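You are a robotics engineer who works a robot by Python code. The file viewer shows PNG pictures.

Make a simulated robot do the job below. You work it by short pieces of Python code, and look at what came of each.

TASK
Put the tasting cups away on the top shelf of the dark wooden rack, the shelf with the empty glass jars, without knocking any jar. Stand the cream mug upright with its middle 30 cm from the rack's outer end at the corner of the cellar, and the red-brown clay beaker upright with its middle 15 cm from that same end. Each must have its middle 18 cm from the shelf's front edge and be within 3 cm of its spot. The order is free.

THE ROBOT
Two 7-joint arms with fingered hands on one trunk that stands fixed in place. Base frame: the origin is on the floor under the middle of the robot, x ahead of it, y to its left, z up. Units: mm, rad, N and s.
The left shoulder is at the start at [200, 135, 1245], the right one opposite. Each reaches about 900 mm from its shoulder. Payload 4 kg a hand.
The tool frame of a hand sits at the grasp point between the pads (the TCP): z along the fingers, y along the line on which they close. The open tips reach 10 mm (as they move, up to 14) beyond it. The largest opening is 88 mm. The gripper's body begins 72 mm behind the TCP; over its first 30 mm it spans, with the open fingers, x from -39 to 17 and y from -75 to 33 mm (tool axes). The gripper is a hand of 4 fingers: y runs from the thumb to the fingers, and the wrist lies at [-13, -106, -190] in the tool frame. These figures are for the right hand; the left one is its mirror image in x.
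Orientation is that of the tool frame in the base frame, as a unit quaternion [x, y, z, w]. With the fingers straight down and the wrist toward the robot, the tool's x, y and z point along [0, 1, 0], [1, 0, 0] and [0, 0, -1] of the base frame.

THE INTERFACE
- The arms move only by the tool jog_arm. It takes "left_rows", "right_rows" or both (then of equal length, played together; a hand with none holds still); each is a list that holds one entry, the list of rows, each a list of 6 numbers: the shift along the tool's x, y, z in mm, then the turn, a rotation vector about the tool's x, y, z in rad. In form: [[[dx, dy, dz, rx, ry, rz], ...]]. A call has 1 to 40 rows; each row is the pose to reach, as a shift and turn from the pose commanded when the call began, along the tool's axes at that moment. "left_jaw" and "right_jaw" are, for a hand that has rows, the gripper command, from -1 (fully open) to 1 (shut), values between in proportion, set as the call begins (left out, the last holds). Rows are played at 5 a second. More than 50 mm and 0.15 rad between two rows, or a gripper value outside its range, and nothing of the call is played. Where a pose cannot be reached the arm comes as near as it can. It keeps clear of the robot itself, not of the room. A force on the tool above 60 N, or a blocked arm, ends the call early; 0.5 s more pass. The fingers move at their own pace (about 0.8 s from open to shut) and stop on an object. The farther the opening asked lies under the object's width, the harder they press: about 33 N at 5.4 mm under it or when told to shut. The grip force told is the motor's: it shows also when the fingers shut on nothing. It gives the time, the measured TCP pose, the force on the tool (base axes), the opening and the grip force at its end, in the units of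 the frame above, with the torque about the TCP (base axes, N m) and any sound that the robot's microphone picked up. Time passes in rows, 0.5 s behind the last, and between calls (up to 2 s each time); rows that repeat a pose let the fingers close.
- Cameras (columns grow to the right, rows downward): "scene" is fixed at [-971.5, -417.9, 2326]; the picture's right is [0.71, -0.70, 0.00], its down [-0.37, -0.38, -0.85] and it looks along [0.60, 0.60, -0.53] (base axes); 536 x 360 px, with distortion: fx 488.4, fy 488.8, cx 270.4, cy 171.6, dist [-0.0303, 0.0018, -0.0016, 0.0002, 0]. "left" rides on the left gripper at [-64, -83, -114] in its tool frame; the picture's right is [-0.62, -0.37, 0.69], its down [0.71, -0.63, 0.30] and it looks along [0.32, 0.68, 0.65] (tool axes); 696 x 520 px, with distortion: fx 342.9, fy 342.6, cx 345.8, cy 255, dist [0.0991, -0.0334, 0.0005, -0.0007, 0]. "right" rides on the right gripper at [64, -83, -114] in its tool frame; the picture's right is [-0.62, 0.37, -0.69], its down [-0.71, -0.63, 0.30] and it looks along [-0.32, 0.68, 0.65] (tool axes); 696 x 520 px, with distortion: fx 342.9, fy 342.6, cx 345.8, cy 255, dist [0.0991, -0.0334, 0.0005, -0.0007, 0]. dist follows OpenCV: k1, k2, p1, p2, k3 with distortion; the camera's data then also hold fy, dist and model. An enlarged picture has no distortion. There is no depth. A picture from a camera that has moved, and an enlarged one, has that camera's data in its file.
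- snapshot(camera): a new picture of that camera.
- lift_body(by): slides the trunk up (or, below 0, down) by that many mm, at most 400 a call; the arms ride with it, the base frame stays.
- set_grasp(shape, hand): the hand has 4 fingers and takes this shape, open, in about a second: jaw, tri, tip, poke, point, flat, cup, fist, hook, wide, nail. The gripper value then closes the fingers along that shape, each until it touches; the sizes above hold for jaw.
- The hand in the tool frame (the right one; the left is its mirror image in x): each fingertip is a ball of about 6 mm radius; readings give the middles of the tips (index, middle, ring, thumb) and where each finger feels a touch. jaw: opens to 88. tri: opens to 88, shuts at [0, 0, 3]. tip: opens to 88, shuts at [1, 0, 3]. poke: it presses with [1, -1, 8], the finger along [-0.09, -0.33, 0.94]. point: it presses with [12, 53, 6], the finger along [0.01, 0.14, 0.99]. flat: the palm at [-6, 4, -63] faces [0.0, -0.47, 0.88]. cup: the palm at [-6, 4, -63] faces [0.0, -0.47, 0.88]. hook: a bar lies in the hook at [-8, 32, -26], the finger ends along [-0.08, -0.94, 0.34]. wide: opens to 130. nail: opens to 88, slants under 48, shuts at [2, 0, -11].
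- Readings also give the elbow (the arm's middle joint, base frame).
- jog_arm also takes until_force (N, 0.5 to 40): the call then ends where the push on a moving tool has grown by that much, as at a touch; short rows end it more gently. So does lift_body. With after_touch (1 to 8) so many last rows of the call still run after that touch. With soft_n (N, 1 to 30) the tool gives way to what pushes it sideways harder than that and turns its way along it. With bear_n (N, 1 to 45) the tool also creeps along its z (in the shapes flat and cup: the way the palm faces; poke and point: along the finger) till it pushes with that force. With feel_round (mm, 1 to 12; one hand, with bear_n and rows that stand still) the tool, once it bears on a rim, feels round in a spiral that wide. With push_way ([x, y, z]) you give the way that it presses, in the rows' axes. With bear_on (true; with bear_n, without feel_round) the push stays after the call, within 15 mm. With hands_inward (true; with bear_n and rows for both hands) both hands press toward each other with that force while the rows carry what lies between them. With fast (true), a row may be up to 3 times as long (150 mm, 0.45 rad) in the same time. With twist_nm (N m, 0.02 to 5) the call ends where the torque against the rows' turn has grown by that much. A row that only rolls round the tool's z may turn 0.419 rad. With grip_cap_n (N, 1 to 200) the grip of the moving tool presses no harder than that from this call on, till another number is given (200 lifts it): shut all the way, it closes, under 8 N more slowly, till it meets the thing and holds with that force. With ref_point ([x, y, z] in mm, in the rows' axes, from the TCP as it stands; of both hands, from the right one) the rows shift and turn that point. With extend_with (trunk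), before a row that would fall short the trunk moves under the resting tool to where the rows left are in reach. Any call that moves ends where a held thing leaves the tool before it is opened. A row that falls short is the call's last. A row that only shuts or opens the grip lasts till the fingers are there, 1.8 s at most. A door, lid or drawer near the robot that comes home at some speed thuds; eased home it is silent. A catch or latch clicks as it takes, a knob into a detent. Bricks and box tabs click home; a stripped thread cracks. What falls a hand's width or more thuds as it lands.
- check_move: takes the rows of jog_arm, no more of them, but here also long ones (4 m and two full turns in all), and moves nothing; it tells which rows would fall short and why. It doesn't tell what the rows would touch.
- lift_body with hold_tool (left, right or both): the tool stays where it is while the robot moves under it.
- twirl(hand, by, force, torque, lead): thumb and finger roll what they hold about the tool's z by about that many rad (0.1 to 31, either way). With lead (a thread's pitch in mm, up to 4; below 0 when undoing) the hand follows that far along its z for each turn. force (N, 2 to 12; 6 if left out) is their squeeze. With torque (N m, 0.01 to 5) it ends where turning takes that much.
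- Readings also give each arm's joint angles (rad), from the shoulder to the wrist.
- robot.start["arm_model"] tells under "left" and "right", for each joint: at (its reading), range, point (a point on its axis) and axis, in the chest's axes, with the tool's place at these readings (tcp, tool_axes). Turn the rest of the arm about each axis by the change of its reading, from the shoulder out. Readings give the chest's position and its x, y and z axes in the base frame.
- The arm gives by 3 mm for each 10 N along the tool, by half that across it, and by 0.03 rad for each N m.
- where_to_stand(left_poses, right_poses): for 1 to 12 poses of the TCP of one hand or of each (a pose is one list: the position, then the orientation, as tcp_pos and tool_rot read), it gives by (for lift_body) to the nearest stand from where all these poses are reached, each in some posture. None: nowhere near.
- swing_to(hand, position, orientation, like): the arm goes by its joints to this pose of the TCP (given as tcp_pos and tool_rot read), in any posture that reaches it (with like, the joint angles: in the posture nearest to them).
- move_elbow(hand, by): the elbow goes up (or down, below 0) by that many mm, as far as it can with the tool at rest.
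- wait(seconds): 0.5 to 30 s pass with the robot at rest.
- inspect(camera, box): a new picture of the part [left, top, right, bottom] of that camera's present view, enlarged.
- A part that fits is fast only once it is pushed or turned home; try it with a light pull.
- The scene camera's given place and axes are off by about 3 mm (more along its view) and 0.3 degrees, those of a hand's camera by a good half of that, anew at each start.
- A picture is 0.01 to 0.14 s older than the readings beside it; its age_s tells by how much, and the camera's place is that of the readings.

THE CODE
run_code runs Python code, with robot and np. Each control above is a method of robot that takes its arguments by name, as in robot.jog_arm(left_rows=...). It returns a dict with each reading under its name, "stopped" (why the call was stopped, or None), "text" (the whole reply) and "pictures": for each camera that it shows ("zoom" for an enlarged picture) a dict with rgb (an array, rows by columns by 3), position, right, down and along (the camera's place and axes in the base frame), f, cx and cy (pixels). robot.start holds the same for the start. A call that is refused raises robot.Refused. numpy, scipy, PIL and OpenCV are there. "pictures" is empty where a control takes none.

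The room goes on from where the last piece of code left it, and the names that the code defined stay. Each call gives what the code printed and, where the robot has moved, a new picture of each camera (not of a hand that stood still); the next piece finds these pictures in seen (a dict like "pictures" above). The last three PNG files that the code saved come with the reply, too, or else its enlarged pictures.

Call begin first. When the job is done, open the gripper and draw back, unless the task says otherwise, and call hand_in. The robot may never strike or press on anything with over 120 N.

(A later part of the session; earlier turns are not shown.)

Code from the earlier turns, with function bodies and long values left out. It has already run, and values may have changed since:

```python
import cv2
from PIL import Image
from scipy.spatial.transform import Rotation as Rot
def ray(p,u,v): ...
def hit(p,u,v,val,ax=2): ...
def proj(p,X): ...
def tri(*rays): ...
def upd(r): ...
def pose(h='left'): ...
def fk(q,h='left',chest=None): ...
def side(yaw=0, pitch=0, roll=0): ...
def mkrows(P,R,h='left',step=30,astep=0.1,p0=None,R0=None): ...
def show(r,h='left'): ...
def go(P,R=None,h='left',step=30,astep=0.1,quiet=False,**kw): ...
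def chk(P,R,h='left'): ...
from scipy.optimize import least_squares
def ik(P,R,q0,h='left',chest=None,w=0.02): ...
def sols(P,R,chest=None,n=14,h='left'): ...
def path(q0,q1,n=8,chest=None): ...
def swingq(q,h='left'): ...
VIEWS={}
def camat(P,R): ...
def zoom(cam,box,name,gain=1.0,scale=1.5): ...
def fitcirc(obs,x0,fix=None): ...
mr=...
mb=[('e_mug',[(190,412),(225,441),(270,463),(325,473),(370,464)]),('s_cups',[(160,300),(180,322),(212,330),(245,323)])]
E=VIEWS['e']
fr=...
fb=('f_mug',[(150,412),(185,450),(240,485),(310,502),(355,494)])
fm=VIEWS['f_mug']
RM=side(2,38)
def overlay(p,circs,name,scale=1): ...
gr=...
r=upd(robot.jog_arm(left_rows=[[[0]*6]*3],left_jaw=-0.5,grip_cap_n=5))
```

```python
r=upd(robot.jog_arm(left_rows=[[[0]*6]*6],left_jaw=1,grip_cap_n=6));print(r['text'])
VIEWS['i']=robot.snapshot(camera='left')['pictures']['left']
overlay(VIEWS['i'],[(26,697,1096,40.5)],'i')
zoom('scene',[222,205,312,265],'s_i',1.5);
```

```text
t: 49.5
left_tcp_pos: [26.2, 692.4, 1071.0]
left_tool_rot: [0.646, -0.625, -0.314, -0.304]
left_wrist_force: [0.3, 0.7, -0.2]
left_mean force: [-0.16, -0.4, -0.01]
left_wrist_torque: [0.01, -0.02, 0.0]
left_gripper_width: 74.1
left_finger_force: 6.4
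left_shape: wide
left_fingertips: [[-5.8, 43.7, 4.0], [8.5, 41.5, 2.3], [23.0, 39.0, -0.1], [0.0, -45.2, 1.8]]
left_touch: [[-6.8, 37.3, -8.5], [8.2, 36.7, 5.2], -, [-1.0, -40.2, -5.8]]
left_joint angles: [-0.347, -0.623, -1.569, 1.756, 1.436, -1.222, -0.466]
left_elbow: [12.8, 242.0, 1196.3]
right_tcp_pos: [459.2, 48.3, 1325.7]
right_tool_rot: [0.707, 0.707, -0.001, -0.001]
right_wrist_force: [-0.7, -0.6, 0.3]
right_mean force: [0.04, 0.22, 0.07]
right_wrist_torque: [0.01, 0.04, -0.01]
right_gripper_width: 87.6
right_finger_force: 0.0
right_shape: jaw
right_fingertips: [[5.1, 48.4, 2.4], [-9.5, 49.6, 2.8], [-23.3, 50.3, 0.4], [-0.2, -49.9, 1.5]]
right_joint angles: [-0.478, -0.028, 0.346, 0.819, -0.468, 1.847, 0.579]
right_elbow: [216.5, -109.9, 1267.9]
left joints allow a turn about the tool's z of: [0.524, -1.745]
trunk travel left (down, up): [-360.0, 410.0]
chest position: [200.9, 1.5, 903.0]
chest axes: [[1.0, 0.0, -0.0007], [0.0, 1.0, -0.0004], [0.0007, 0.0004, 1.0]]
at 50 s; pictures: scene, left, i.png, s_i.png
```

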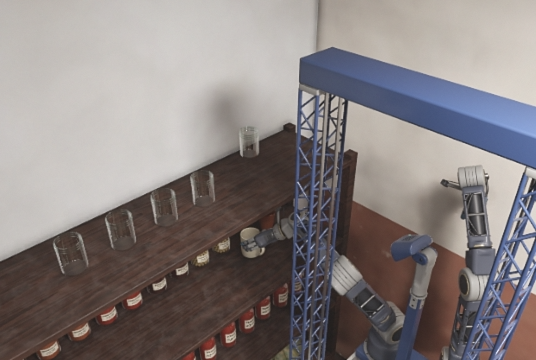

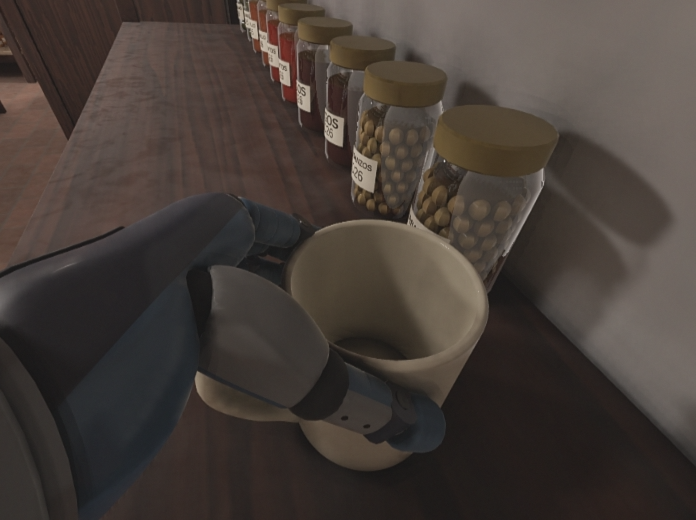

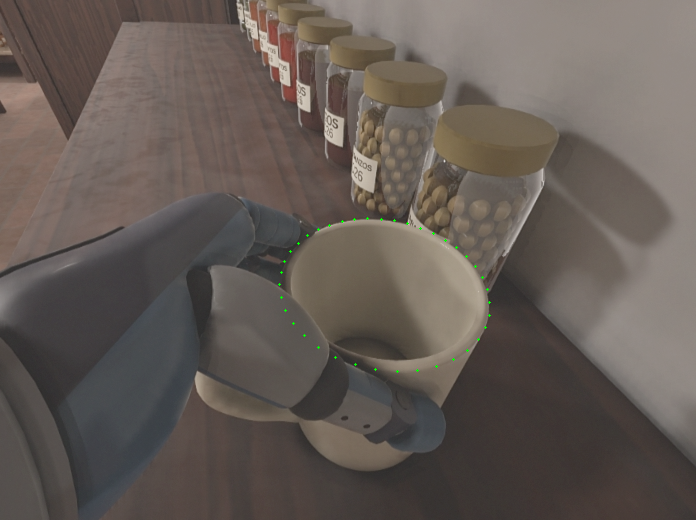

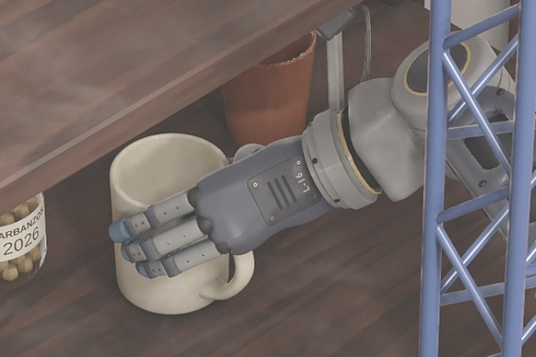

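```python
def hold(n=3,**kw):
    r=upd(robot.jog_arm(left_rows=[[[0]*6]*n],**kw));show(r);print('  tips',r['left_fingertips'],'touch',r.get('left_touch'),'meanF',r.get('left_mean force'));return r
r=hold(4,left_jaw=1,grip_cap_n=18)
PG,RG=pose()
VIEWS['j0']=robot.snapshot(camera='left')['pictures']['left']
r=go(PG+[0,0,20],RG,step=4)
r=hold(4)
VIEWS['j']=robot.snapshot(camera='left')['pictures']['left']
overlay(VIEWS['j'],[(26,697,1116,40.5)],'j')
zoom('scene',[222,205,312,265],'s_j',1.5);
```

```text
t 50.4 stopped None
  tcp_pos [26.3, 692.4, 1071.0];  tool_rot [0.646, -0.625, -0.314, -0.304];  wrist_force [0.4, -0.2, -0.6];  wrist_torque [0.0, 0.01, 0.04];  gripper_width 72.4;  finger_force 18.2;  joint angles [-0.347, -0.623, -1.569, 1.756, 1.436, -1.222, -0.466];  elbow [12.8, 242.0, 1196.3]; chest [200.9, 1.5, 903.0]
  tips [[-4.9, 42.3, 4.5], [10.0, 40.2, 2.8], [22.8, 37.7, 0.5], [-0.6, -43.6, 2.8]] touch [[-7.2, 36.9, -9.4], [8.4, 36.9, 4.7], None, [-0.2, -39.4, -4.9]] meanF [0.69, -0.34, -0.43]
t 51.8 stopped None
  tcp_pos [25.1, 692.3, 1089.4];  tool_rot [0.646, -0.625, -0.314, -0.304];  wrist_force [-0.8, 0.2, -2.9];  wrist_torque [-0.04, 0.0, -0.02];  gripper_width 72.4;  finger_force 17.8;  joint angles [-0.342, -0.611, -1.55, 1.709, 1.471, -1.23, -0.52];  elbow [18.6, 237.7, 1197.7]; chest [200.9, 1.5, 903.0]
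t 52.7 stopped None
  tcp_pos [25.1, 692.3, 1089.1];  tool_rot [0.646, -0.625, -0.314, -0.304];  wrist_force [0.1, -0.3, -3.6];  wrist_torque [0.0, -0.01, 0.02];  gripper_width 72.6;  finger_force 18.1;  joint angles [-0.342, -0.611, -1.55, 1.709, 1.47, -1.23, -0.52];  elbow [18.6, 237.7, 1197.7]; chest [200.9, 1.5, 903.0]
  tips [[-3.7, 41.5, 3.9], [8.9, 38.4, 5.0], [23.2, 37.0, 0.3], [-0.4, -41.7, 3.2]] touch [[-7.0, 33.7, -15.1], [9.5, 34.4, 4.9], None, [0.0, -38.8, 0.3]] meanF [-0.02, 0.3, -2.74]
at 53 s; pictures: scene, left, j.png, s_j.png
```

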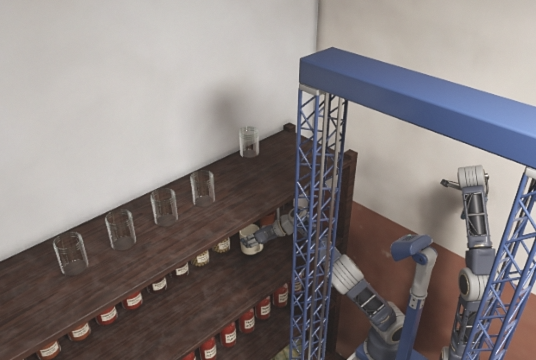

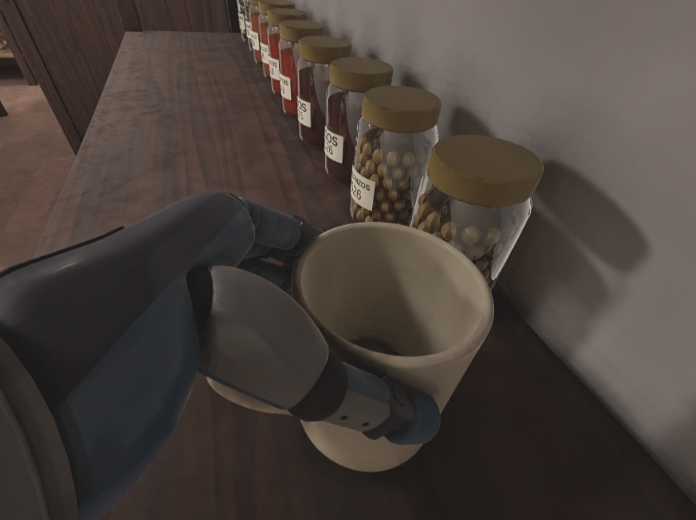

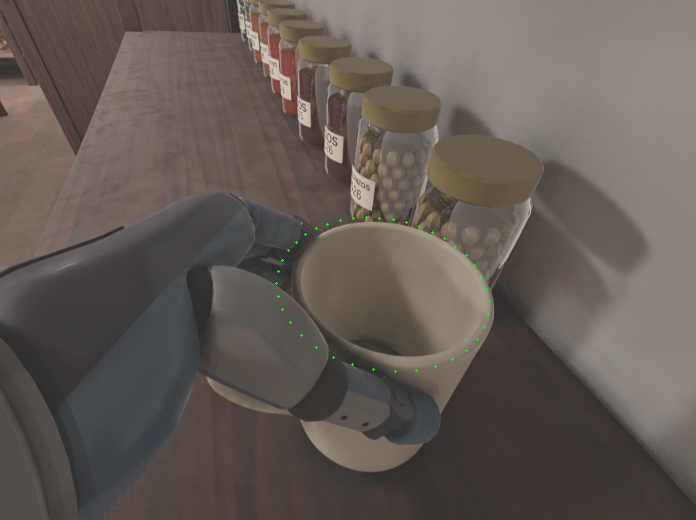

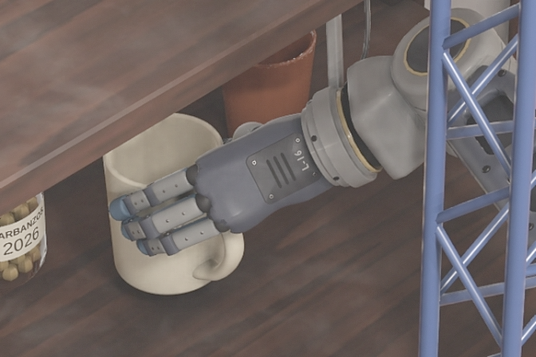

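```python
r=upd(robot.wait(seconds=3));show(r);print(r['left_fingertips'],r.get('left_touch'))
VIEWS['k']=robot.snapshot(camera='left')['pictures']['left']
a=VIEWS['j']['rgb'].astype(float);b=VIEWS['k']['rgb'].astype(float)
Image.fromarray(np.clip(128+4*(a-b),0,255).astype(np.uint8)).save('diff.png')
zoom('left',[190,200,520,480],'k_mug',1.6);
```

```text
t 55.7 stopped None
  tcp_pos [25.1, 692.3, 1089.1];  tool_rot [0.646, -0.625, -0.314, -0.304];  wrist_force [0.0, -0.5, -2.3];  wrist_torque [-0.01, -0.04, -0.03];  gripper_width 72.5;  finger_force 18.4;  joint angles [-0.342, -0.611, -1.55, 1.709, 1.47, -1.23, -0.52];  elbow [18.6, 237.7, 1197.7]; chest [200.9, 1.5, 903.0]
[[-3.7, 41.5, 3.9], [8.8, 38.0, 3.7], [22.7, 37.1, -0.2], [-0.4, -41.7, 3.2]] [[-6.4, 33.4, -15.9], [9.4, 35.4, 4.6], None, [-0.7, -38.7, 1.2]]
at 56 s; pictures: scene, diff.png, k_mug.png
```

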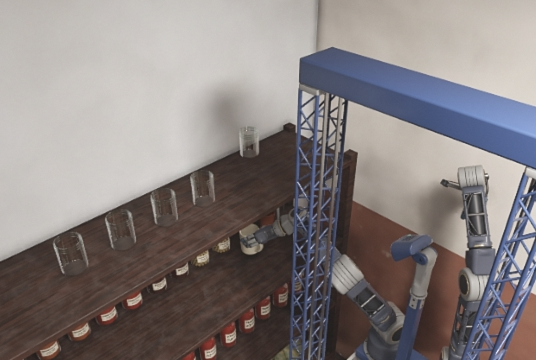

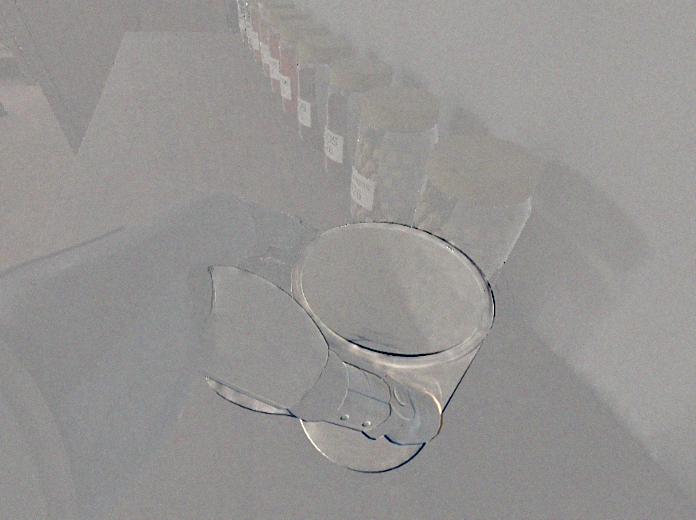

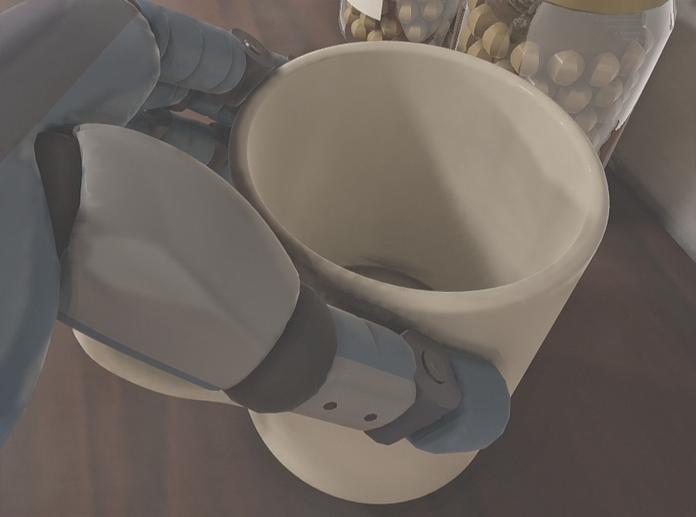

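```python
r=upd(robot.wait(seconds=6));show(r);print(r['left_fingertips'],r.get('left_touch'))
VIEWS['k2']=robot.snapshot(camera='left')['pictures']['left']
a=VIEWS['k']['rgb'].astype(float);b=VIEWS['k2']['rgb'].astype(float)
Image.fromarray(np.clip(128+4*(a-b),0,255).astype(np.uint8)).save('diff.png')
def fitcyl(obs,x0,dims):
    # obs: (view,pts,k); dims[k]=(height along axis, radius); x=(cx,cy,cz of foot, tilt x, tilt y)
    rs=[(ray(VIEWS[n],u,v),k) for n,pts,k in obs for u,v in pts]
    def f(x):
        ax=np.array([x[3],x[4],1.]);ax/=np.linalg.norm(ax);out=[]
        for (o,d),k in rs:
            c=x[:3]+ax*dims[k][0];X=o+d*((c-o)@ax)/(d@ax);e=X-c;n=e/np.linalg.norm(e)
            m=np.cross(d,np.cross(ax,n));m/=np.linalg.norm(m)
            out.append((np.linalg.norm(e)-dims[k][1])*abs(m@n))
        return out
    s=least_squares(f,x0,x_scale=[1,1,1,.01,.01]);return s.x,np.abs(s.fun).max()
print(fitcyl([('k_mug',[(229,150),(250,92),(300,56),(380,41),(470,55),(550,97),(598,155),(608,205),(585,265),(530,303),(450,314),(370,300),(300,265)],0),('k_mug',[(252,420),(285,470),(330,496),(380,504),(430,494),(470,465)],1)],[26,698,1020,0,0],[(94,40.6),(3,38.5)]))
print(fitcyl([('f_mug',fr[1],0),('f_mug',fb[1],1)],[26,698,1002,0,0],[(94,40.6),(3,38.5)]))
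```

```text
t 61.7 stopped None
  tcp_pos [25.1, 692.3, 1089.1];  tool_rot [0.646, -0.625, -0.314, -0.304];  wrist_force [0.3, -0.1, -3.2];  wrist_torque [0.01, -0.01, 0.0];  gripper_width 73.0;  finger_force 18.3;  joint angles [-0.342, -0.611, -1.55, 1.709, 1.47, -1.23, -0.52];  elbow [18.6, 237.7, 1197.7]; chest [200.9, 1.5, 903.0]
[[-4.5, 41.8, 5.3], [8.8, 38.0, 3.7], [22.7, 37.1, -0.2], [1.1, -42.2, 1.9]] [[-7.8, 33.3, -16.2], [8.0, 34.8, 4.9], None, [0.8, -40.1, -1.0]]
(array([  26.552,  699.898, 1018.234,   -0.022,    0.032]), np.float64(0.45167611761853704))
(array([  27.721,  697.918, 1002.344,    0.006,   -0.   ]), np.float64(0.6198000395890829))
at 62 s; pictures: scene, diff.png
```

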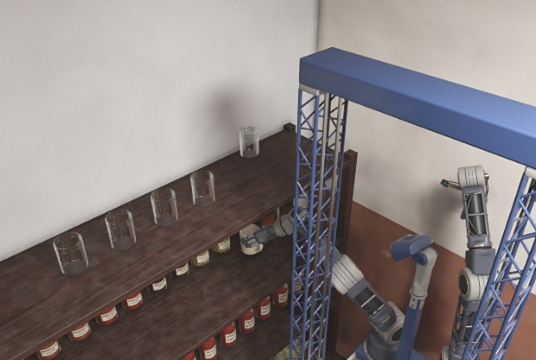

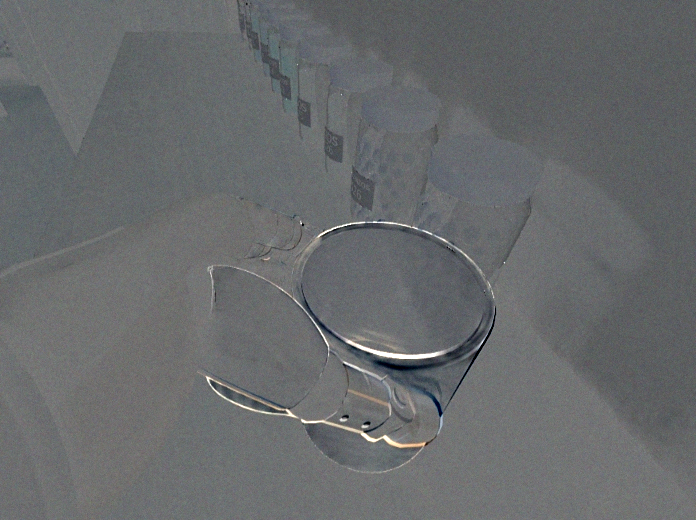

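```python
p,R=pose()
r=go(p+[0,0,-22],R,step=2,until_force=3.5)
r=hold(3)
r=hold(5,left_jaw=-0.6)
VIEWS['l']=robot.snapshot(camera='left')['pictures']['left']
zoom('left',[190,200,520,480],'l_mug',1.6)
zoom('scene',[222,205,312,265],'s_l',1.5);
```

```text
t 64.4 stopped stopped in row 11 (left hand): the force on the tool changed by as much as was asked; the commanded pose now lies on the row's line, as far along as the tool got
  tcp_pos [24.8, 691.9, 1073.1];  tool_rot [0.645, -0.626, -0.315, -0.304];  wrist_force [0.1, 0.1, -1.4];  wrist_torque [0.0, 0.02, 0.0];  gripper_width 71.6;  finger_force 18.0;  joint angles [-0.342, -0.62, -1.567, 1.752, 1.442, -1.218, -0.471];  elbow [14.8, 239.1, 1197.4]; chest [200.9, 1.5, 903.0]
t 65.1 stopped None
  tcp_pos [24.6, 691.9, 1073.1];  tool_rot [0.646, -0.626, -0.314, -0.304];  wrist_force [1.1, -0.6, -0.3];  wrist_torque [0.02, -0.03, -0.01];  gripper_width 71.6;  finger_force 17.8;  joint angles [-0.342, -0.62, -1.567, 1.752, 1.442, -1.218, -0.473];  elbow [16.5, 241.4, 1197.1]; chest [200.9, 1.5, 903.0]
  tips [[-4.3, 41.0, 3.0], [10.3, 38.1, 3.5], [22.7, 37.1, -0.2], [0.1, -41.6, 3.1]] touch [[-4.6, 38.4, 3.1], [9.1, 35.3, 5.2], None, [-1.7, -39.3, 0.6]] meanF [1.12, 0.06, -0.3]
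t 67.4 stopped None
  tcp_pos [24.4, 691.8, 1073.3];  tool_rot [0.646, -0.625, -0.314, -0.304];  wrist_force [0.0, -0.8, 0.6];  wrist_torque [0.0, -0.02, -0.01];  gripper_width 98.9;  finger_force 0.0;  joint angles [-0.342, -0.62, -1.567, 1.752, 1.442, -1.218, -0.473];  elbow [16.5, 241.4, 1197.1]; chest [200.9, 1.5, 903.0]
  tips [[-5.4, 54.0, 0.0], [10.3, 58.2, -0.9], [23.1, 58.1, -4.4], [-0.1, -58.3, -3.3]] touch None meanF [0.2, -0.07, -0.21]
at 67 s; pictures: scene, left, l_mug.png, s_l.png
```

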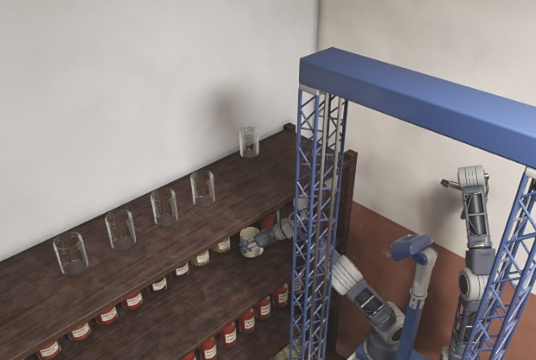

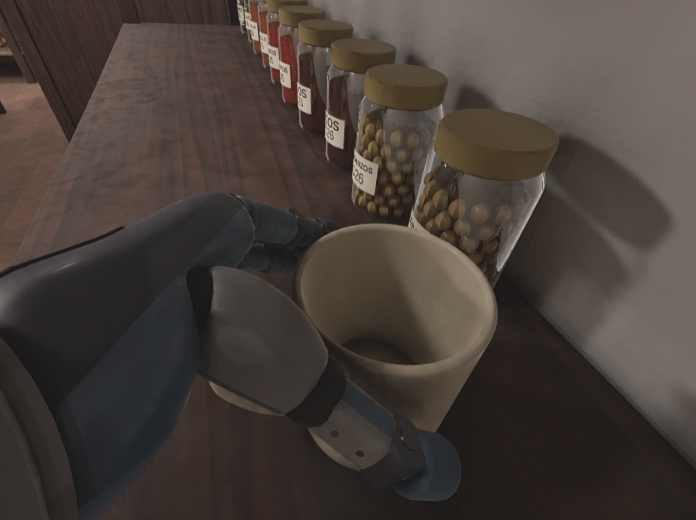

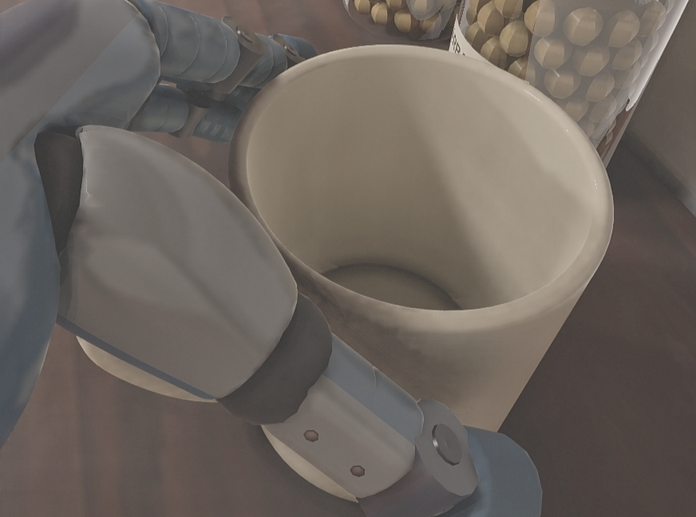

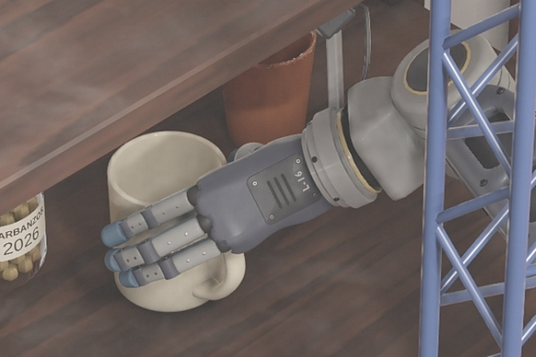

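```python
lr=('l_mug',[(229,160),(250,100),(300,60),(380,44),(470,57),(550,98),(600,155),(613,210),(592,280),(540,322),(460,336),(380,322),(310,285)])
print(fitcirc([lr],[27,700,1096,40.5],{2:1096.3}))
RM=side(-6,39)
r=go([26.3,703,1072.5],RM,step=2,astep=0.025,until_force=4)
VIEWS['m']=robot.snapshot(camera='left')['pictures']['left']
overlay(VIEWS['m'],[(26,700.5,1096,40.6)],'m')
zoom('scene',[222,205,312,265],'s_m',1.5);
```

```text
(array([  26.235,  700.853, 1096.3  ,   40.234]), np.float64(1.0630449171901277))
t 69.1 stopped None
  tcp_pos [26.7, 704.2, 1072.1];  tool_rot [-0.604, 0.67, 0.29, 0.319];  wrist_force [-0.6, 1.0, 0.0];  wrist_torque [0.04, -0.03, 0.02];  gripper_width 105.4;  finger_force 0.2;  joint angles [-0.311, -0.623, -1.578, 1.738, 1.463, -1.07, -0.586];  elbow [12.4, 233.6, 1199.0]; chest [200.9, 1.5, 903.2]
at 69 s; pictures: scene, left, m.png, s_m.png
```

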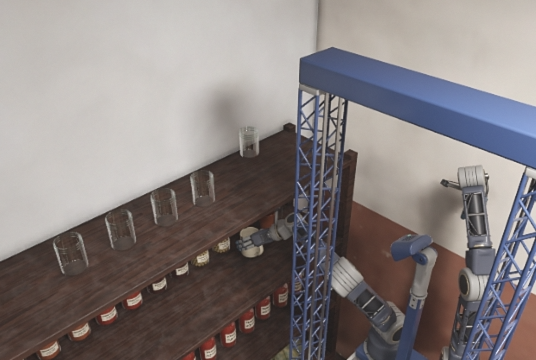

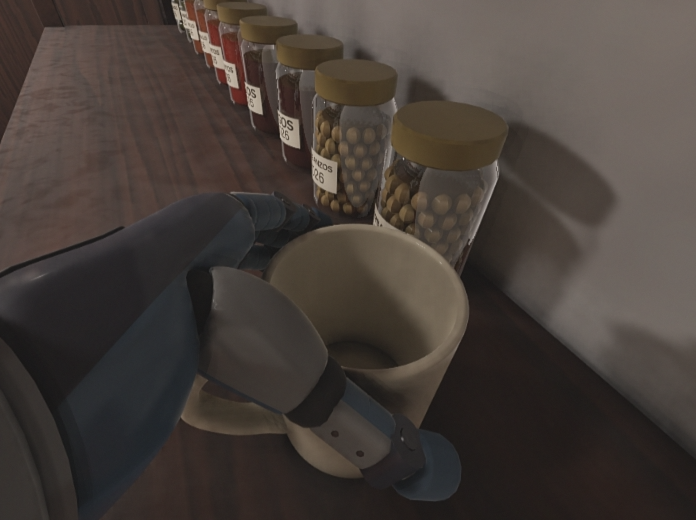

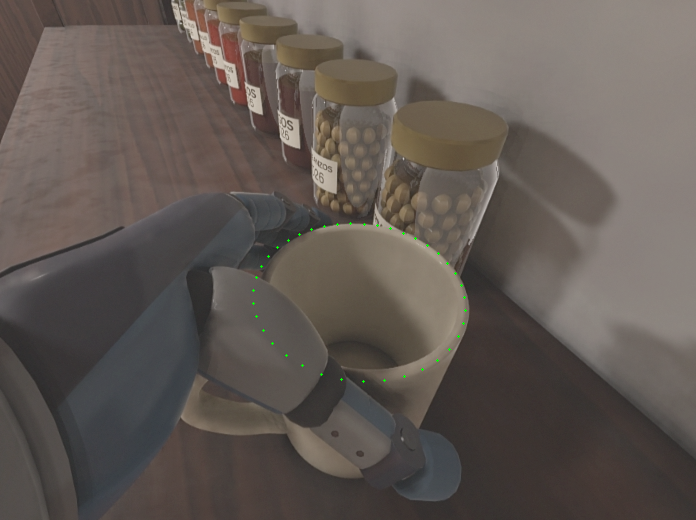

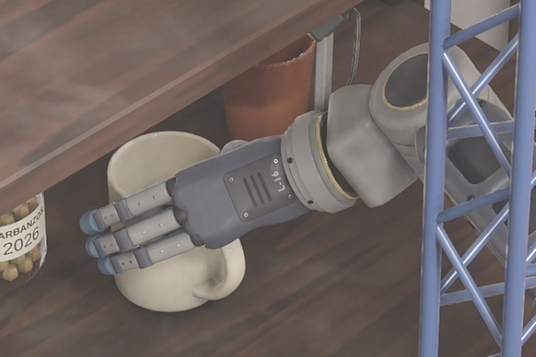

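```python
r=hold(6,left_jaw=1,grip_cap_n=6)
r=hold(4,left_jaw=1,grip_cap_n=16)
PG,RG=pose()
r=go(PG+[0,0,20],RG,step=4)
r=hold(4)
VIEWS['n']=robot.snapshot(camera='left')['pictures']['left']
r=upd(robot.wait(seconds=5));show(r);print(r['left_fingertips'],r.get('left_touch'))
VIEWS['n2']=robot.snapshot(camera='left')['pictures']['left']
a=VIEWS['n']['rgb'].astype(float);b=VIEWS['n2']['rgb'].astype(float);b*=a.mean()/b.mean()
Image.fromarray(np.clip(128+4*(a-b),0,255).astype(np.uint8)).save('diff.png')
zoom('left',[170,200,500,490],'n_mug',1.6)
zoom('scene',[222,205,312,265],'s_n',1.5);
```

```text
t 71.3 stopped None
  tcp_pos [26.2, 704.1, 1072.2];  tool_rot [-0.604, 0.67, 0.291, 0.319];  wrist_force [-2.1, -0.5, 0.5];  wrist_torque [0.02, 0.06, 0.04];  gripper_width 84.2;  finger_force 6.5;  joint angles [-0.309, -0.623, -1.578, 1.74, 1.461, -1.07, -0.586];  elbow [13.3, 234.7, 1198.8]; chest [200.8, 1.4, 903.2]
  tips [[-5.0, 47.6, 3.1], [9.2, 37.6, 3.3], [23.9, 39.7, 0.5], [0.0, -49.0, 0.9]] touch [[-7.5, 34.0, -21.2], [8.9, 33.7, 3.1], None, [-2.3, -39.2, -27.1]] meanF [-0.49, -0.31, 0.45]
t 72.2 stopped None
  tcp_pos [26.5, 703.9, 1072.5];  tool_rot [-0.604, 0.67, 0.291, 0.319];  wrist_force [-0.8, -1.1, 2.4];  wrist_torque [0.07, 0.08, 0.01];  gripper_width 73.4;  finger_force 15.7;  joint angles [-0.309, -0.623, -1.578, 1.74, 1.461, -1.07, -0.586];  elbow [13.3, 234.7, 1198.8]; chest [200.9, 1.4, 903.2]
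  tips [[-4.4, 46.7, 3.2], [8.6, 38.4, 4.3], [23.9, 39.7, 0.5], [1.4, -47.8, 0.9]] touch [[-7.4, 33.8, -20.5], [8.2, 34.6, 3.8], None, [-1.7, -39.5, -22.1]] meanF [-1.06, -0.94, 0.76]
t 73.5 stopped None
  tcp_pos [28.3, 705.4, 1090.8];  tool_rot [-0.604, 0.67, 0.291, 0.318];  wrist_force [-0.1, -1.4, -3.2];  wrist_torque [-0.02, -0.02, 0.02];  gripper_width 73.5;  finger_force 16.3;  joint angles [-0.311, -0.613, -1.557, 1.689, 1.504, -1.086, -0.644];  elbow [14.6, 232.9, 1200.9]; chest [200.9, 1.5, 903.2]
t 74.4 stopped None
  tcp_pos [28.3, 705.4, 1090.7];  tool_rot [-0.604, 0.67, 0.29, 0.319];  wrist_force [0.1, -0.1, -3.1];  wrist_torque [0.05, -0.01, 0.01];  gripper_width 73.4;  finger_force 16.1;  joint angles [-0.311, -0.613, -1.557, 1.689, 1.503, -1.086, -0.644];  elbow [14.6, 232.9, 1200.9]; chest [200.9, 1.5, 903.2]
  tips [[-6.1, 45.4, 4.6], [8.6, 38.4, 4.3], [23.9, 39.7, 0.5], [1.3, -49.1, 1.0]] touch [[-8.0, 33.8, -19.6], [8.7, 33.7, 2.5], None, [-2.5, -40.1, -22.1]] meanF [0.3, -0.06, -3.16]
t 79.4 stopped None
  tcp_pos [28.3, 705.5, 1090.6];  tool_rot [-0.604, 0.67, 0.29, 0.319];  wrist_force [0.0, -0.1, -3.7];  wrist_torque [0.05, 0.0, 0.01];  gripper_width 72.2;  finger_force 15.9;  joint angles [-0.311, -0.613, -1.557, 1.689, 1.503, -1.086, -0.644];  elbow [14.6, 232.9, 1200.9]; chest [200.9, 1.5, 903.2]
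[[-4.2, 43.0, 4.4], [9.3, 37.6, 4.0], [23.9, 39.7, 0.5], [0.8, -46.7, 1.3]] [[-6.4, 35.1, -18.9], [9.3, 35.0, 3.7], None, [-1.8, -39.9, -19.1]]
at 79 s; pictures: scene, left, diff.png, n_mug.png, s_n.png
```

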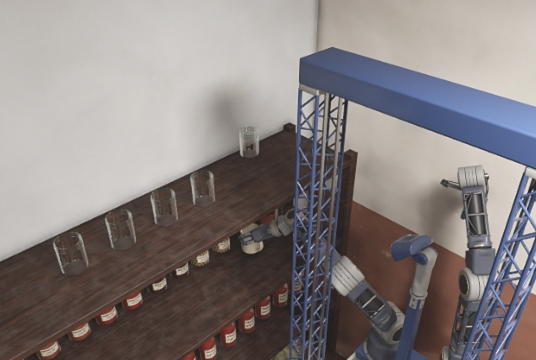

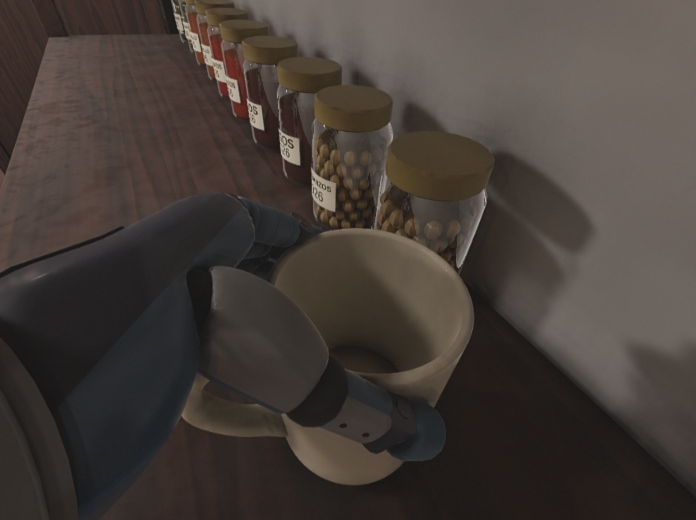

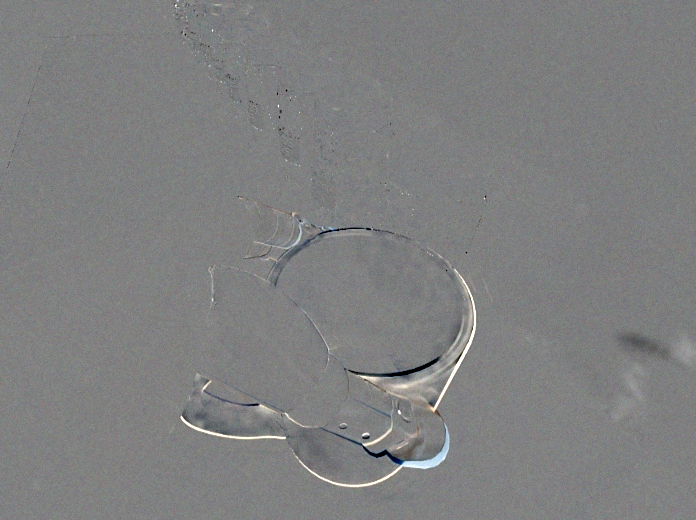

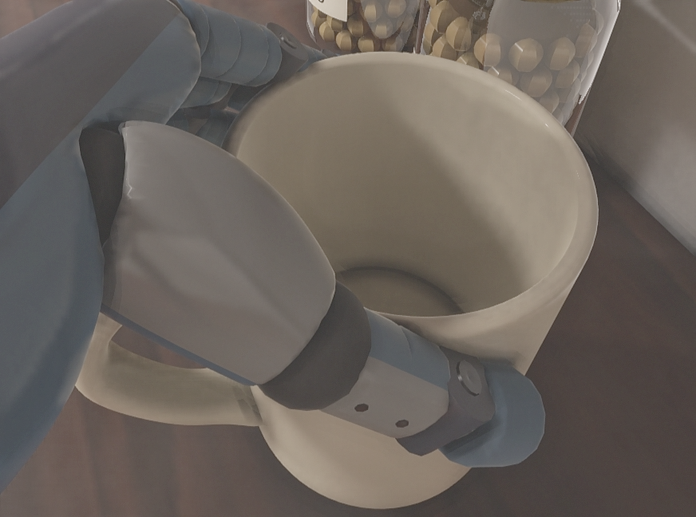

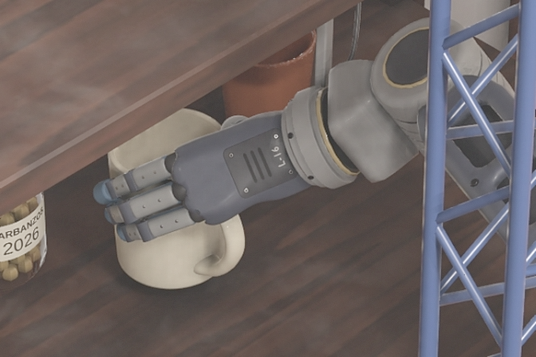

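```python
_=chk([40,600,1110],RG)
r=go([40,600,1110],RG,step=12)
_=chk([95,415,1135],RG)
r=go([95,415,1135],RG,step=15)
print(r['left_fingertips'],r.get('left_touch'))
```

```text
every row is in reach
left fingertips at the last pose, as now bent (base frame): [[-3.0, 609.0, 1113.0], [1.0, 599.0, 1102.0], [-1.0, 588.0, 1094.0], [86.0, 594.0, 1111.0]]
t 81.6 stopped None
  tcp_pos [39.0, 598.8, 1113.0];  tool_rot [-0.606, 0.67, 0.287, 0.319];  wrist_force [0.4, 0.4, -2.8];  wrist_torque [0.04, -0.02, 0.03];  gripper_width 72.7;  finger_force 16.4;  joint angles [0.185, -0.583, -1.084, 1.958, 1.614, -1.121, -0.641];  elbow [12.6, 132.8, 1215.9]; chest [200.9, 1.4, 903.2]
every row is in reach
left fingertips at the last pose, as now bent (base frame): [[53.0, 425.0, 1134.0], [57.0, 416.0, 1123.0], [55.0, 405.0, 1116.0], [142.0, 410.0, 1132.0]]
t 84.7 stopped None
  tcp_pos [96.4, 416.0, 1132.6];  tool_rot [-0.604, 0.669, 0.292, 0.32];  wrist_force [-0.5, 0.2, -2.5];  wrist_torque [0.05, 0.03, 0.0];  gripper_width 73.1;  finger_force 16.4;  joint angles [0.429, -0.895, -0.367, 2.267, 1.803, -1.613, -0.611];  elbow [-43.5, 37.0, 1153.9]; chest [200.5, 0.5, 902.7]
[[-5.0, 44.6, 3.8], [9.3, 37.6, 4.0], [23.9, 39.7, 0.5], [0.7, -46.4, 0.9]] [[-7.0, 34.7, -18.5], [10.1, 33.5, 3.8], None, [-2.1, -40.4, -18.9]]
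at 85 s; pictures: scene, left
```

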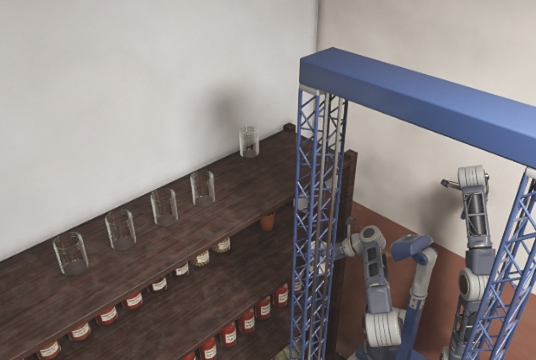

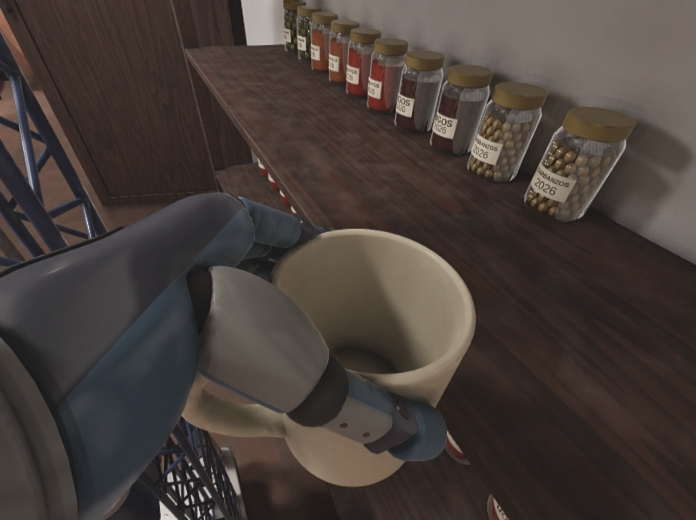

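```python
r=upd(robot.lift_body(by=180));show(r)
if not r['stopped']:
    r=upd(robot.lift_body(by=180));show(r)
print(r['left_fingertips'],r.get('left_touch'),r['right_tcp_pos'])
zoom('left',[170,200,500,490],'o_mug',1.4);
```

```text
t 87.4 stopped None
  tcp_pos [97.5, 415.8, 1312.5];  tool_rot [-0.604, 0.669, 0.292, 0.32];  wrist_force [-0.9, 0.7, -2.8];  wrist_torque [0.02, 0.03, 0.02];  gripper_width 72.5;  finger_force 16.1;  joint angles [0.421, -0.899, -0.367, 2.269, 1.801, -1.623, -0.609];  elbow [-42.4, 39.8, 1337.8]; chest [199.8, -0.2, 1084.2]
t 90.1 stopped None
  tcp_pos [97.3, 416.0, 1492.3];  tool_rot [-0.604, 0.669, 0.292, 0.32];  wrist_force [0.0, 0.7, -3.2];  wrist_torque [0.05, -0.01, 0.02];  gripper_width 72.4;  finger_force 15.6;  joint angles [0.421, -0.897, -0.368, 2.267, 1.801, -1.621, -0.609];  elbow [-43.8, 42.5, 1516.3]; chest [200.4, 0.3, 1264.3]
[[-4.1, 42.4, 3.8], [9.0, 38.1, 3.9], [23.9, 39.7, 0.5], [0.5, -47.8, 1.1]] [[-7.2, 34.8, -17.3], [9.3, 34.4, 3.5], None, [-1.9, -39.4, -20.1]] [458.7, 49.9, 1683.9]
at 90 s; pictures: scene, right, left, o_mug.png
```

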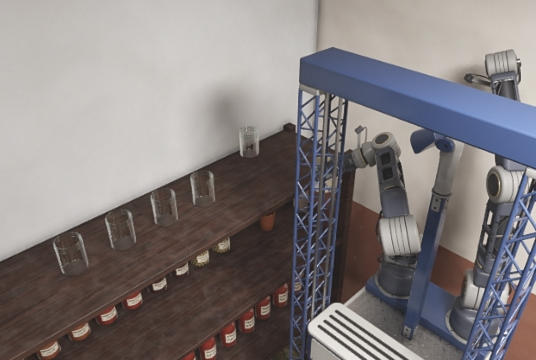

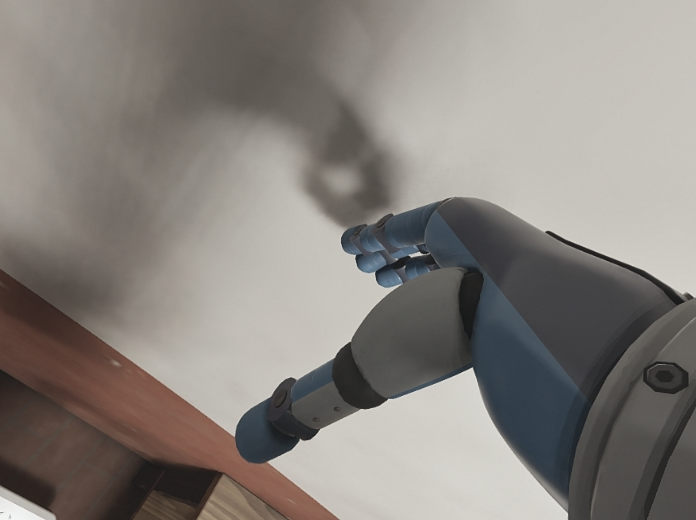

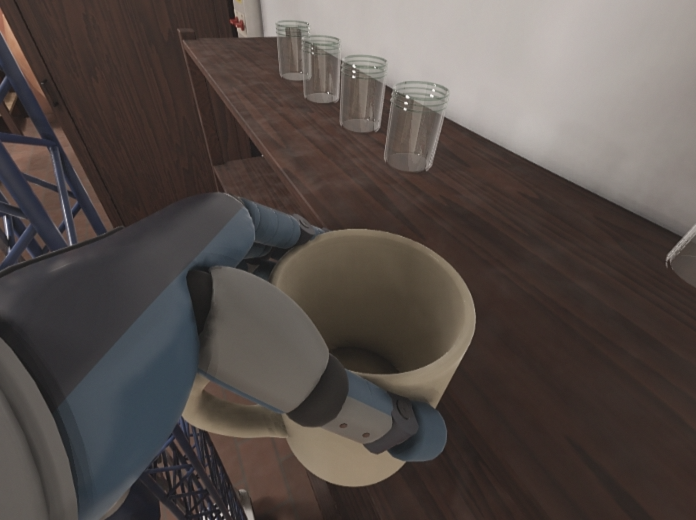

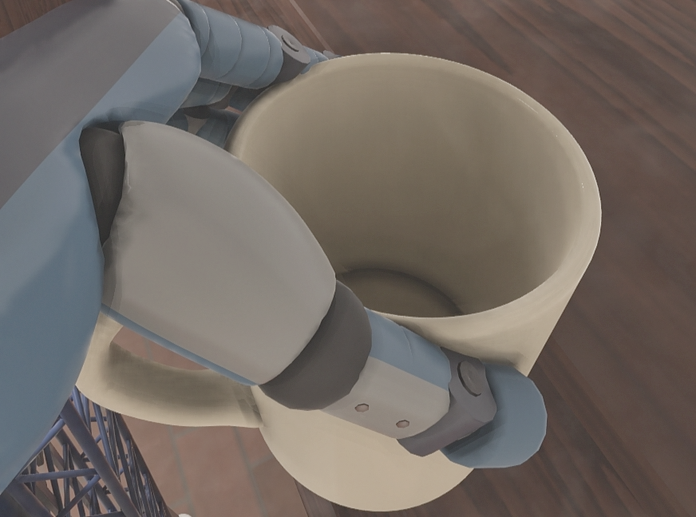

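```python
x,e=fitcyl([('o_mug',[(228,148),(262,96),(320,62),(385,53),(470,66),(540,105),(588,160),(601,215),(580,275),(530,318),(470,335)],0),('o_mug',[(262,435),(290,475),(335,502),(385,511),(435,501),(470,476)],1)],[97,414,1420,0,0],[(94,40.6),(3,38.5)])
p,R=pose();print(x,e,'foot rel',x[:3]-p)
footT=R.inv().apply(x[:3]-p);axT=R.inv().apply(np.array([x[3],x[4],1])/np.linalg.norm([x[3],x[4],1]))
Rc=Rot.align_vectors([[0,0,1]],[R.apply(axT)])[0];print('corr deg',np.degrees(Rc.as_rotvec()))
RP=Rc*R
PP=np.array([96,674,1381])-RP.apply(footT);print(PP)
_=chk(PP+[0,0,28],RP)
```

```text
[  99.24   411.382 1419.953   -0.011    0.034] 0.5116303818308253 foot rel [  1.94   -4.618 -72.347]
corr deg [1.966 0.631 0.   ]
[  94.858  676.132 1453.48 ]
every row is in reach
left fingertips at the last pose, as now bent (base frame): [[52.0, 686.0, 1484.0], [56.0, 677.0, 1473.0], [54.0, 666.0, 1465.0], [141.0, 671.0, 1480.0]]
at 90 s; pictures: scene
```

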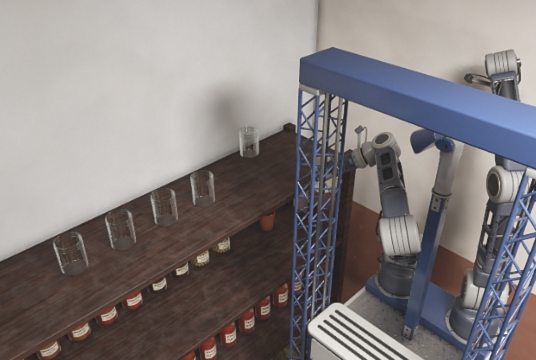

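```python
r=go([95,560,1492],RP,step=15)
r=go(PP+[0,0,25],RP,step=10,until_force=6)
r=hold(2)
zoom('scene',[215,110,305,185],'s_p',1.4);
```

```text
t 92.6 stopped None
  tcp_pos [92.5, 558.9, 1491.0];  tool_rot [-0.596, 0.667, 0.308, 0.324];  wrist_force [0.4, -1.4, -2.0];  wrist_torque [0.02, 0.02, 0.02];  gripper_width 73.3;  finger_force 15.5;  joint angles [0.194, -0.637, -0.848, 2.054, 1.6, -1.333, -0.543];  elbow [1.9, 121.3, 1568.6]; chest [200.6, 1.1, 1264.4]
t 97.8 stopped None
  tcp_pos [94.9, 677.9, 1481.3];  tool_rot [-0.596, 0.665, 0.308, 0.327];  wrist_force [0.2, 0.1, -3.0];  wrist_torque [0.0, 0.06, 0.02];  gripper_width 73.5;  finger_force 16.4;  joint angles [-0.279, -0.492, -1.435, 1.765, 1.562, -1.152, -0.538];  elbow [51.5, 217.6, 1583.7]; chest [200.8, 0.5, 1263.5]
t 98.2 stopped None
  tcp_pos [95.0, 677.8, 1481.3];  tool_rot [-0.596, 0.665, 0.308, 0.327];  wrist_force [-0.8, 0.1, -3.3];  wrist_torque [0.05, 0.04, -0.01];  gripper_width 73.5;  finger_force 15.9;  joint angles [-0.278, -0.492, -1.433, 1.766, 1.562, -1.152, -0.538];  elbow [51.5, 217.6, 1583.7]; chest [200.8, 0.5, 1263.5]
  tips [[-4.3, 43.9, 4.4], [10.3, 38.4, 5.2], [23.9, 39.7, 0.5], [0.7, -47.0, 1.5]] touch [[-6.8, 34.7, -15.6], [10.2, 33.8, 4.7], None, [0.5, -42.9, -9.9]] meanF [-0.38, 0.19, -3.41]
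at 98 s; pictures: scene, left, s_p.png
```

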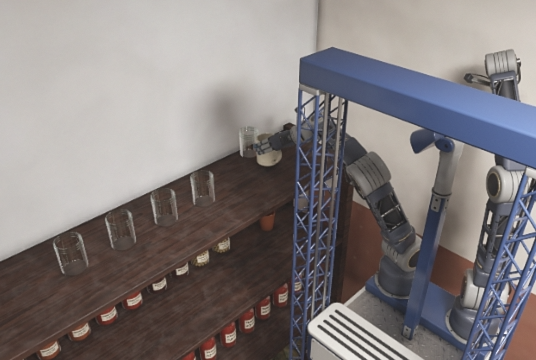

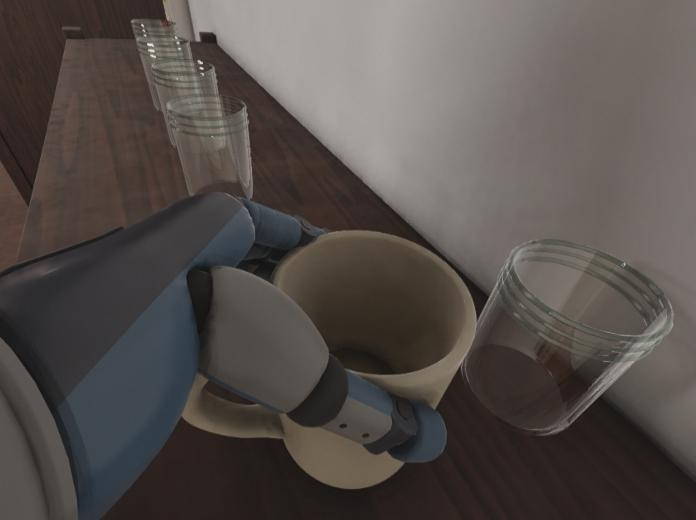

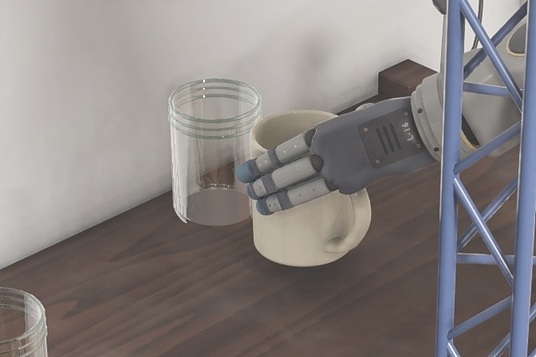

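```python
r=go(PP+[0,-1,12],RP,step=4,until_force=3)
r=go(PP+[0,-1,-10],RP,step=1.5,until_force=3.5)
r=hold(4)
zoom('scene',[215,110,305,185],'s_p',1.4);
```

```text
t 99.6 stopped None
  tcp_pos [95.7, 674.6, 1465.4];  tool_rot [-0.598, 0.665, 0.305, 0.327];  wrist_force [-0.7, 0.1, -3.7];  wrist_torque [0.04, 0.0, 0.0];  gripper_width 73.5;  finger_force 15.9;  joint angles [-0.265, -0.496, -1.438, 1.813, 1.545, -1.138, -0.494];  elbow [49.4, 215.0, 1583.9]; chest [200.8, 0.5, 1263.5]
t 102.1 stopped stopped in row 10 (left hand): the force on the tool changed by as much as was asked; the commanded pose now lies on the row's line, as far along as the tool got
  tcp_pos [96.1, 674.0, 1453.6];  tool_rot [-0.599, 0.664, 0.305, 0.327];  wrist_force [-1.0, -1.6, -1.5];  wrist_torque [0.07, 0.01, -0.01];  gripper_width 73.5;  finger_force 16.2;  joint angles [-0.272, -0.497, -1.457, 1.841, 1.524, -1.129, -0.459];  elbow [45.3, 216.6, 1583.3]; chest [200.8, 0.4, 1263.5]
t 102.9 stopped None
  tcp_pos [96.1, 674.1, 1453.7];  tool_rot [-0.599, 0.664, 0.305, 0.327];  wrist_force [-0.5, 1.1, -0.5];  wrist_torque [0.01, -0.04, 0.05];  gripper_width 73.5;  finger_force 16.0;  joint angles [-0.274, -0.499, -1.457, 1.841, 1.525, -1.129, -0.459];  elbow [45.3, 216.6, 1583.3]; chest [200.8, 0.4, 1263.5]
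  tips [[-4.3, 43.9, 4.4], [8.8, 38.3, 4.4], [23.9, 39.7, 0.5], [0.9, -47.4, 1.0]] touch [[-6.6, 34.7, -16.7], [9.1, 33.8, 4.9], None, [-0.1, -43.0, -9.9]] meanF [-0.64, -0.29, -0.69]
at 103 s; pictures: scene, left, s_p.png
```

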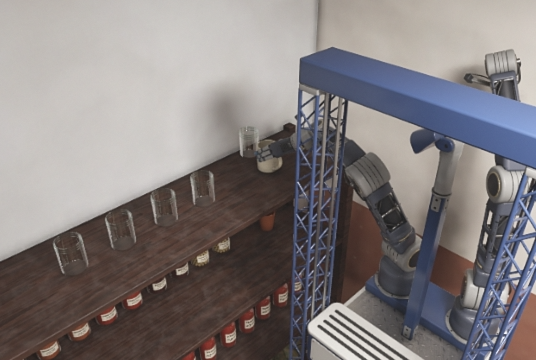

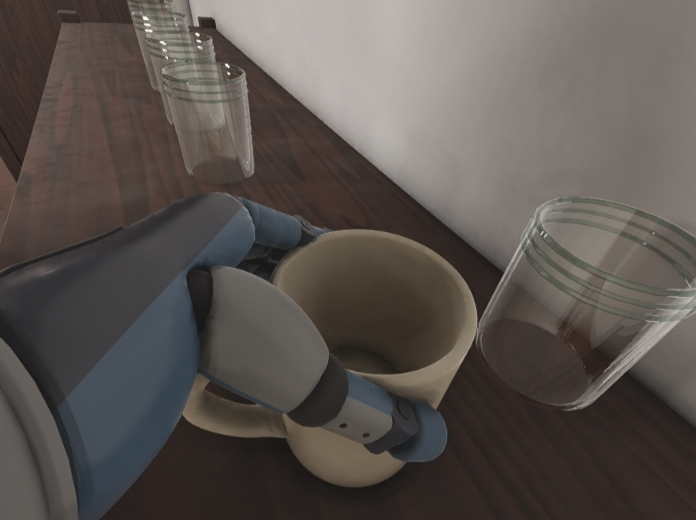

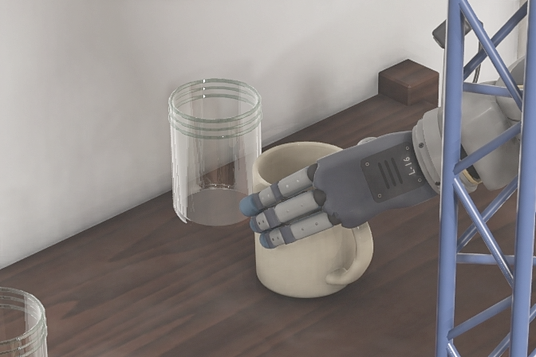

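```python
r=hold(4,left_jaw=-0.5)
r=hold(4,left_jaw=-0.9)
p,R=pose()
back=-Rot.from_euler('z',-6,degrees=True).apply([0,1,0])
r=go(p+back*50+[0,0,10],R,step=7,until_force=4)
r=go(p+back*115+[0,0,25],R,step=12)
VIEWS['q']=robot.snapshot(camera='left')['pictures']['left']
overlay(VIEWS['q'],[(97,672,1475,40.6),(97,672,1384,38.5)],'q')
zoom('scene',[215,110,305,185],'s_q',1.4);
```

```text
t 104.9 stopped None
  tcp_pos [96.3, 674.0, 1453.8];  tool_rot [-0.598, 0.665, 0.305, 0.327];  wrist_force [-0.4, -0.5, -0.5];  wrist_torque [-0.05, -0.02, -0.01];  gripper_width 96.7;  finger_force 0.1;  joint angles [-0.274, -0.499, -1.456, 1.84, 1.527, -1.129, -0.461];  elbow [45.3, 216.6, 1583.3]; chest [200.8, 0.4, 1263.5]
  tips [[-5.3, 53.7, 0.1], [9.7, 55.2, 1.0], [23.6, 54.9, -1.7], [-0.2, -55.0, -0.3]] touch None meanF [-0.01, -0.03, -0.11]
t 106.3 stopped None
  tcp_pos [96.3, 674.0, 1453.8];  tool_rot [-0.598, 0.665, 0.305, 0.327];  wrist_force [-0.6, 0.6, -0.1];  wrist_torque [-0.03, 0.02, -0.02];  gripper_width 122.9;  finger_force 0.1;  joint angles [-0.274, -0.499, -1.456, 1.84, 1.527, -1.129, -0.461];  elbow [45.3, 216.6, 1583.3]; chest [200.8, 0.4, 1263.5]
  tips [[-4.9, 67.6, -8.9], [10.0, 68.2, -8.2], [23.2, 68.2, -10.8], [0.3, -67.7, -10.6]] touch None meanF [0.17, 0.55, -0.04]
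t 108.7 stopped None
  tcp_pos [91.6, 624.5, 1462.4];  tool_rot [-0.599, 0.664, 0.305, 0.327];  wrist_force [0.3, 0.2, -0.2];  wrist_torque [0.02, 0.01, -0.01];  gripper_width 122.9;  finger_force 0.1;  joint angles [0.005, -0.51, -1.178, 1.963, 1.562, -1.154, -0.471];  elbow [35.9, 167.2, 1583.3]; chest [200.8, 0.3, 1263.5]
t 110.5 stopped None
  tcp_pos [85.5, 560.3, 1481.5];  tool_rot [-0.597, 0.665, 0.308, 0.327];  wrist_force [-0.8, -0.2, 0.7];  wrist_torque [0.01, 0.03, 0.01];  gripper_width 122.9;  finger_force 0.0;  joint angles [0.244, -0.627, -0.86, 2.084, 1.593, -1.271, -0.522];  elbow [6.4, 114.9, 1569.4]; chest [200.8, 0.2, 1263.5]
at 111 s; pictures: scene, left, q.png, s_q.png
```

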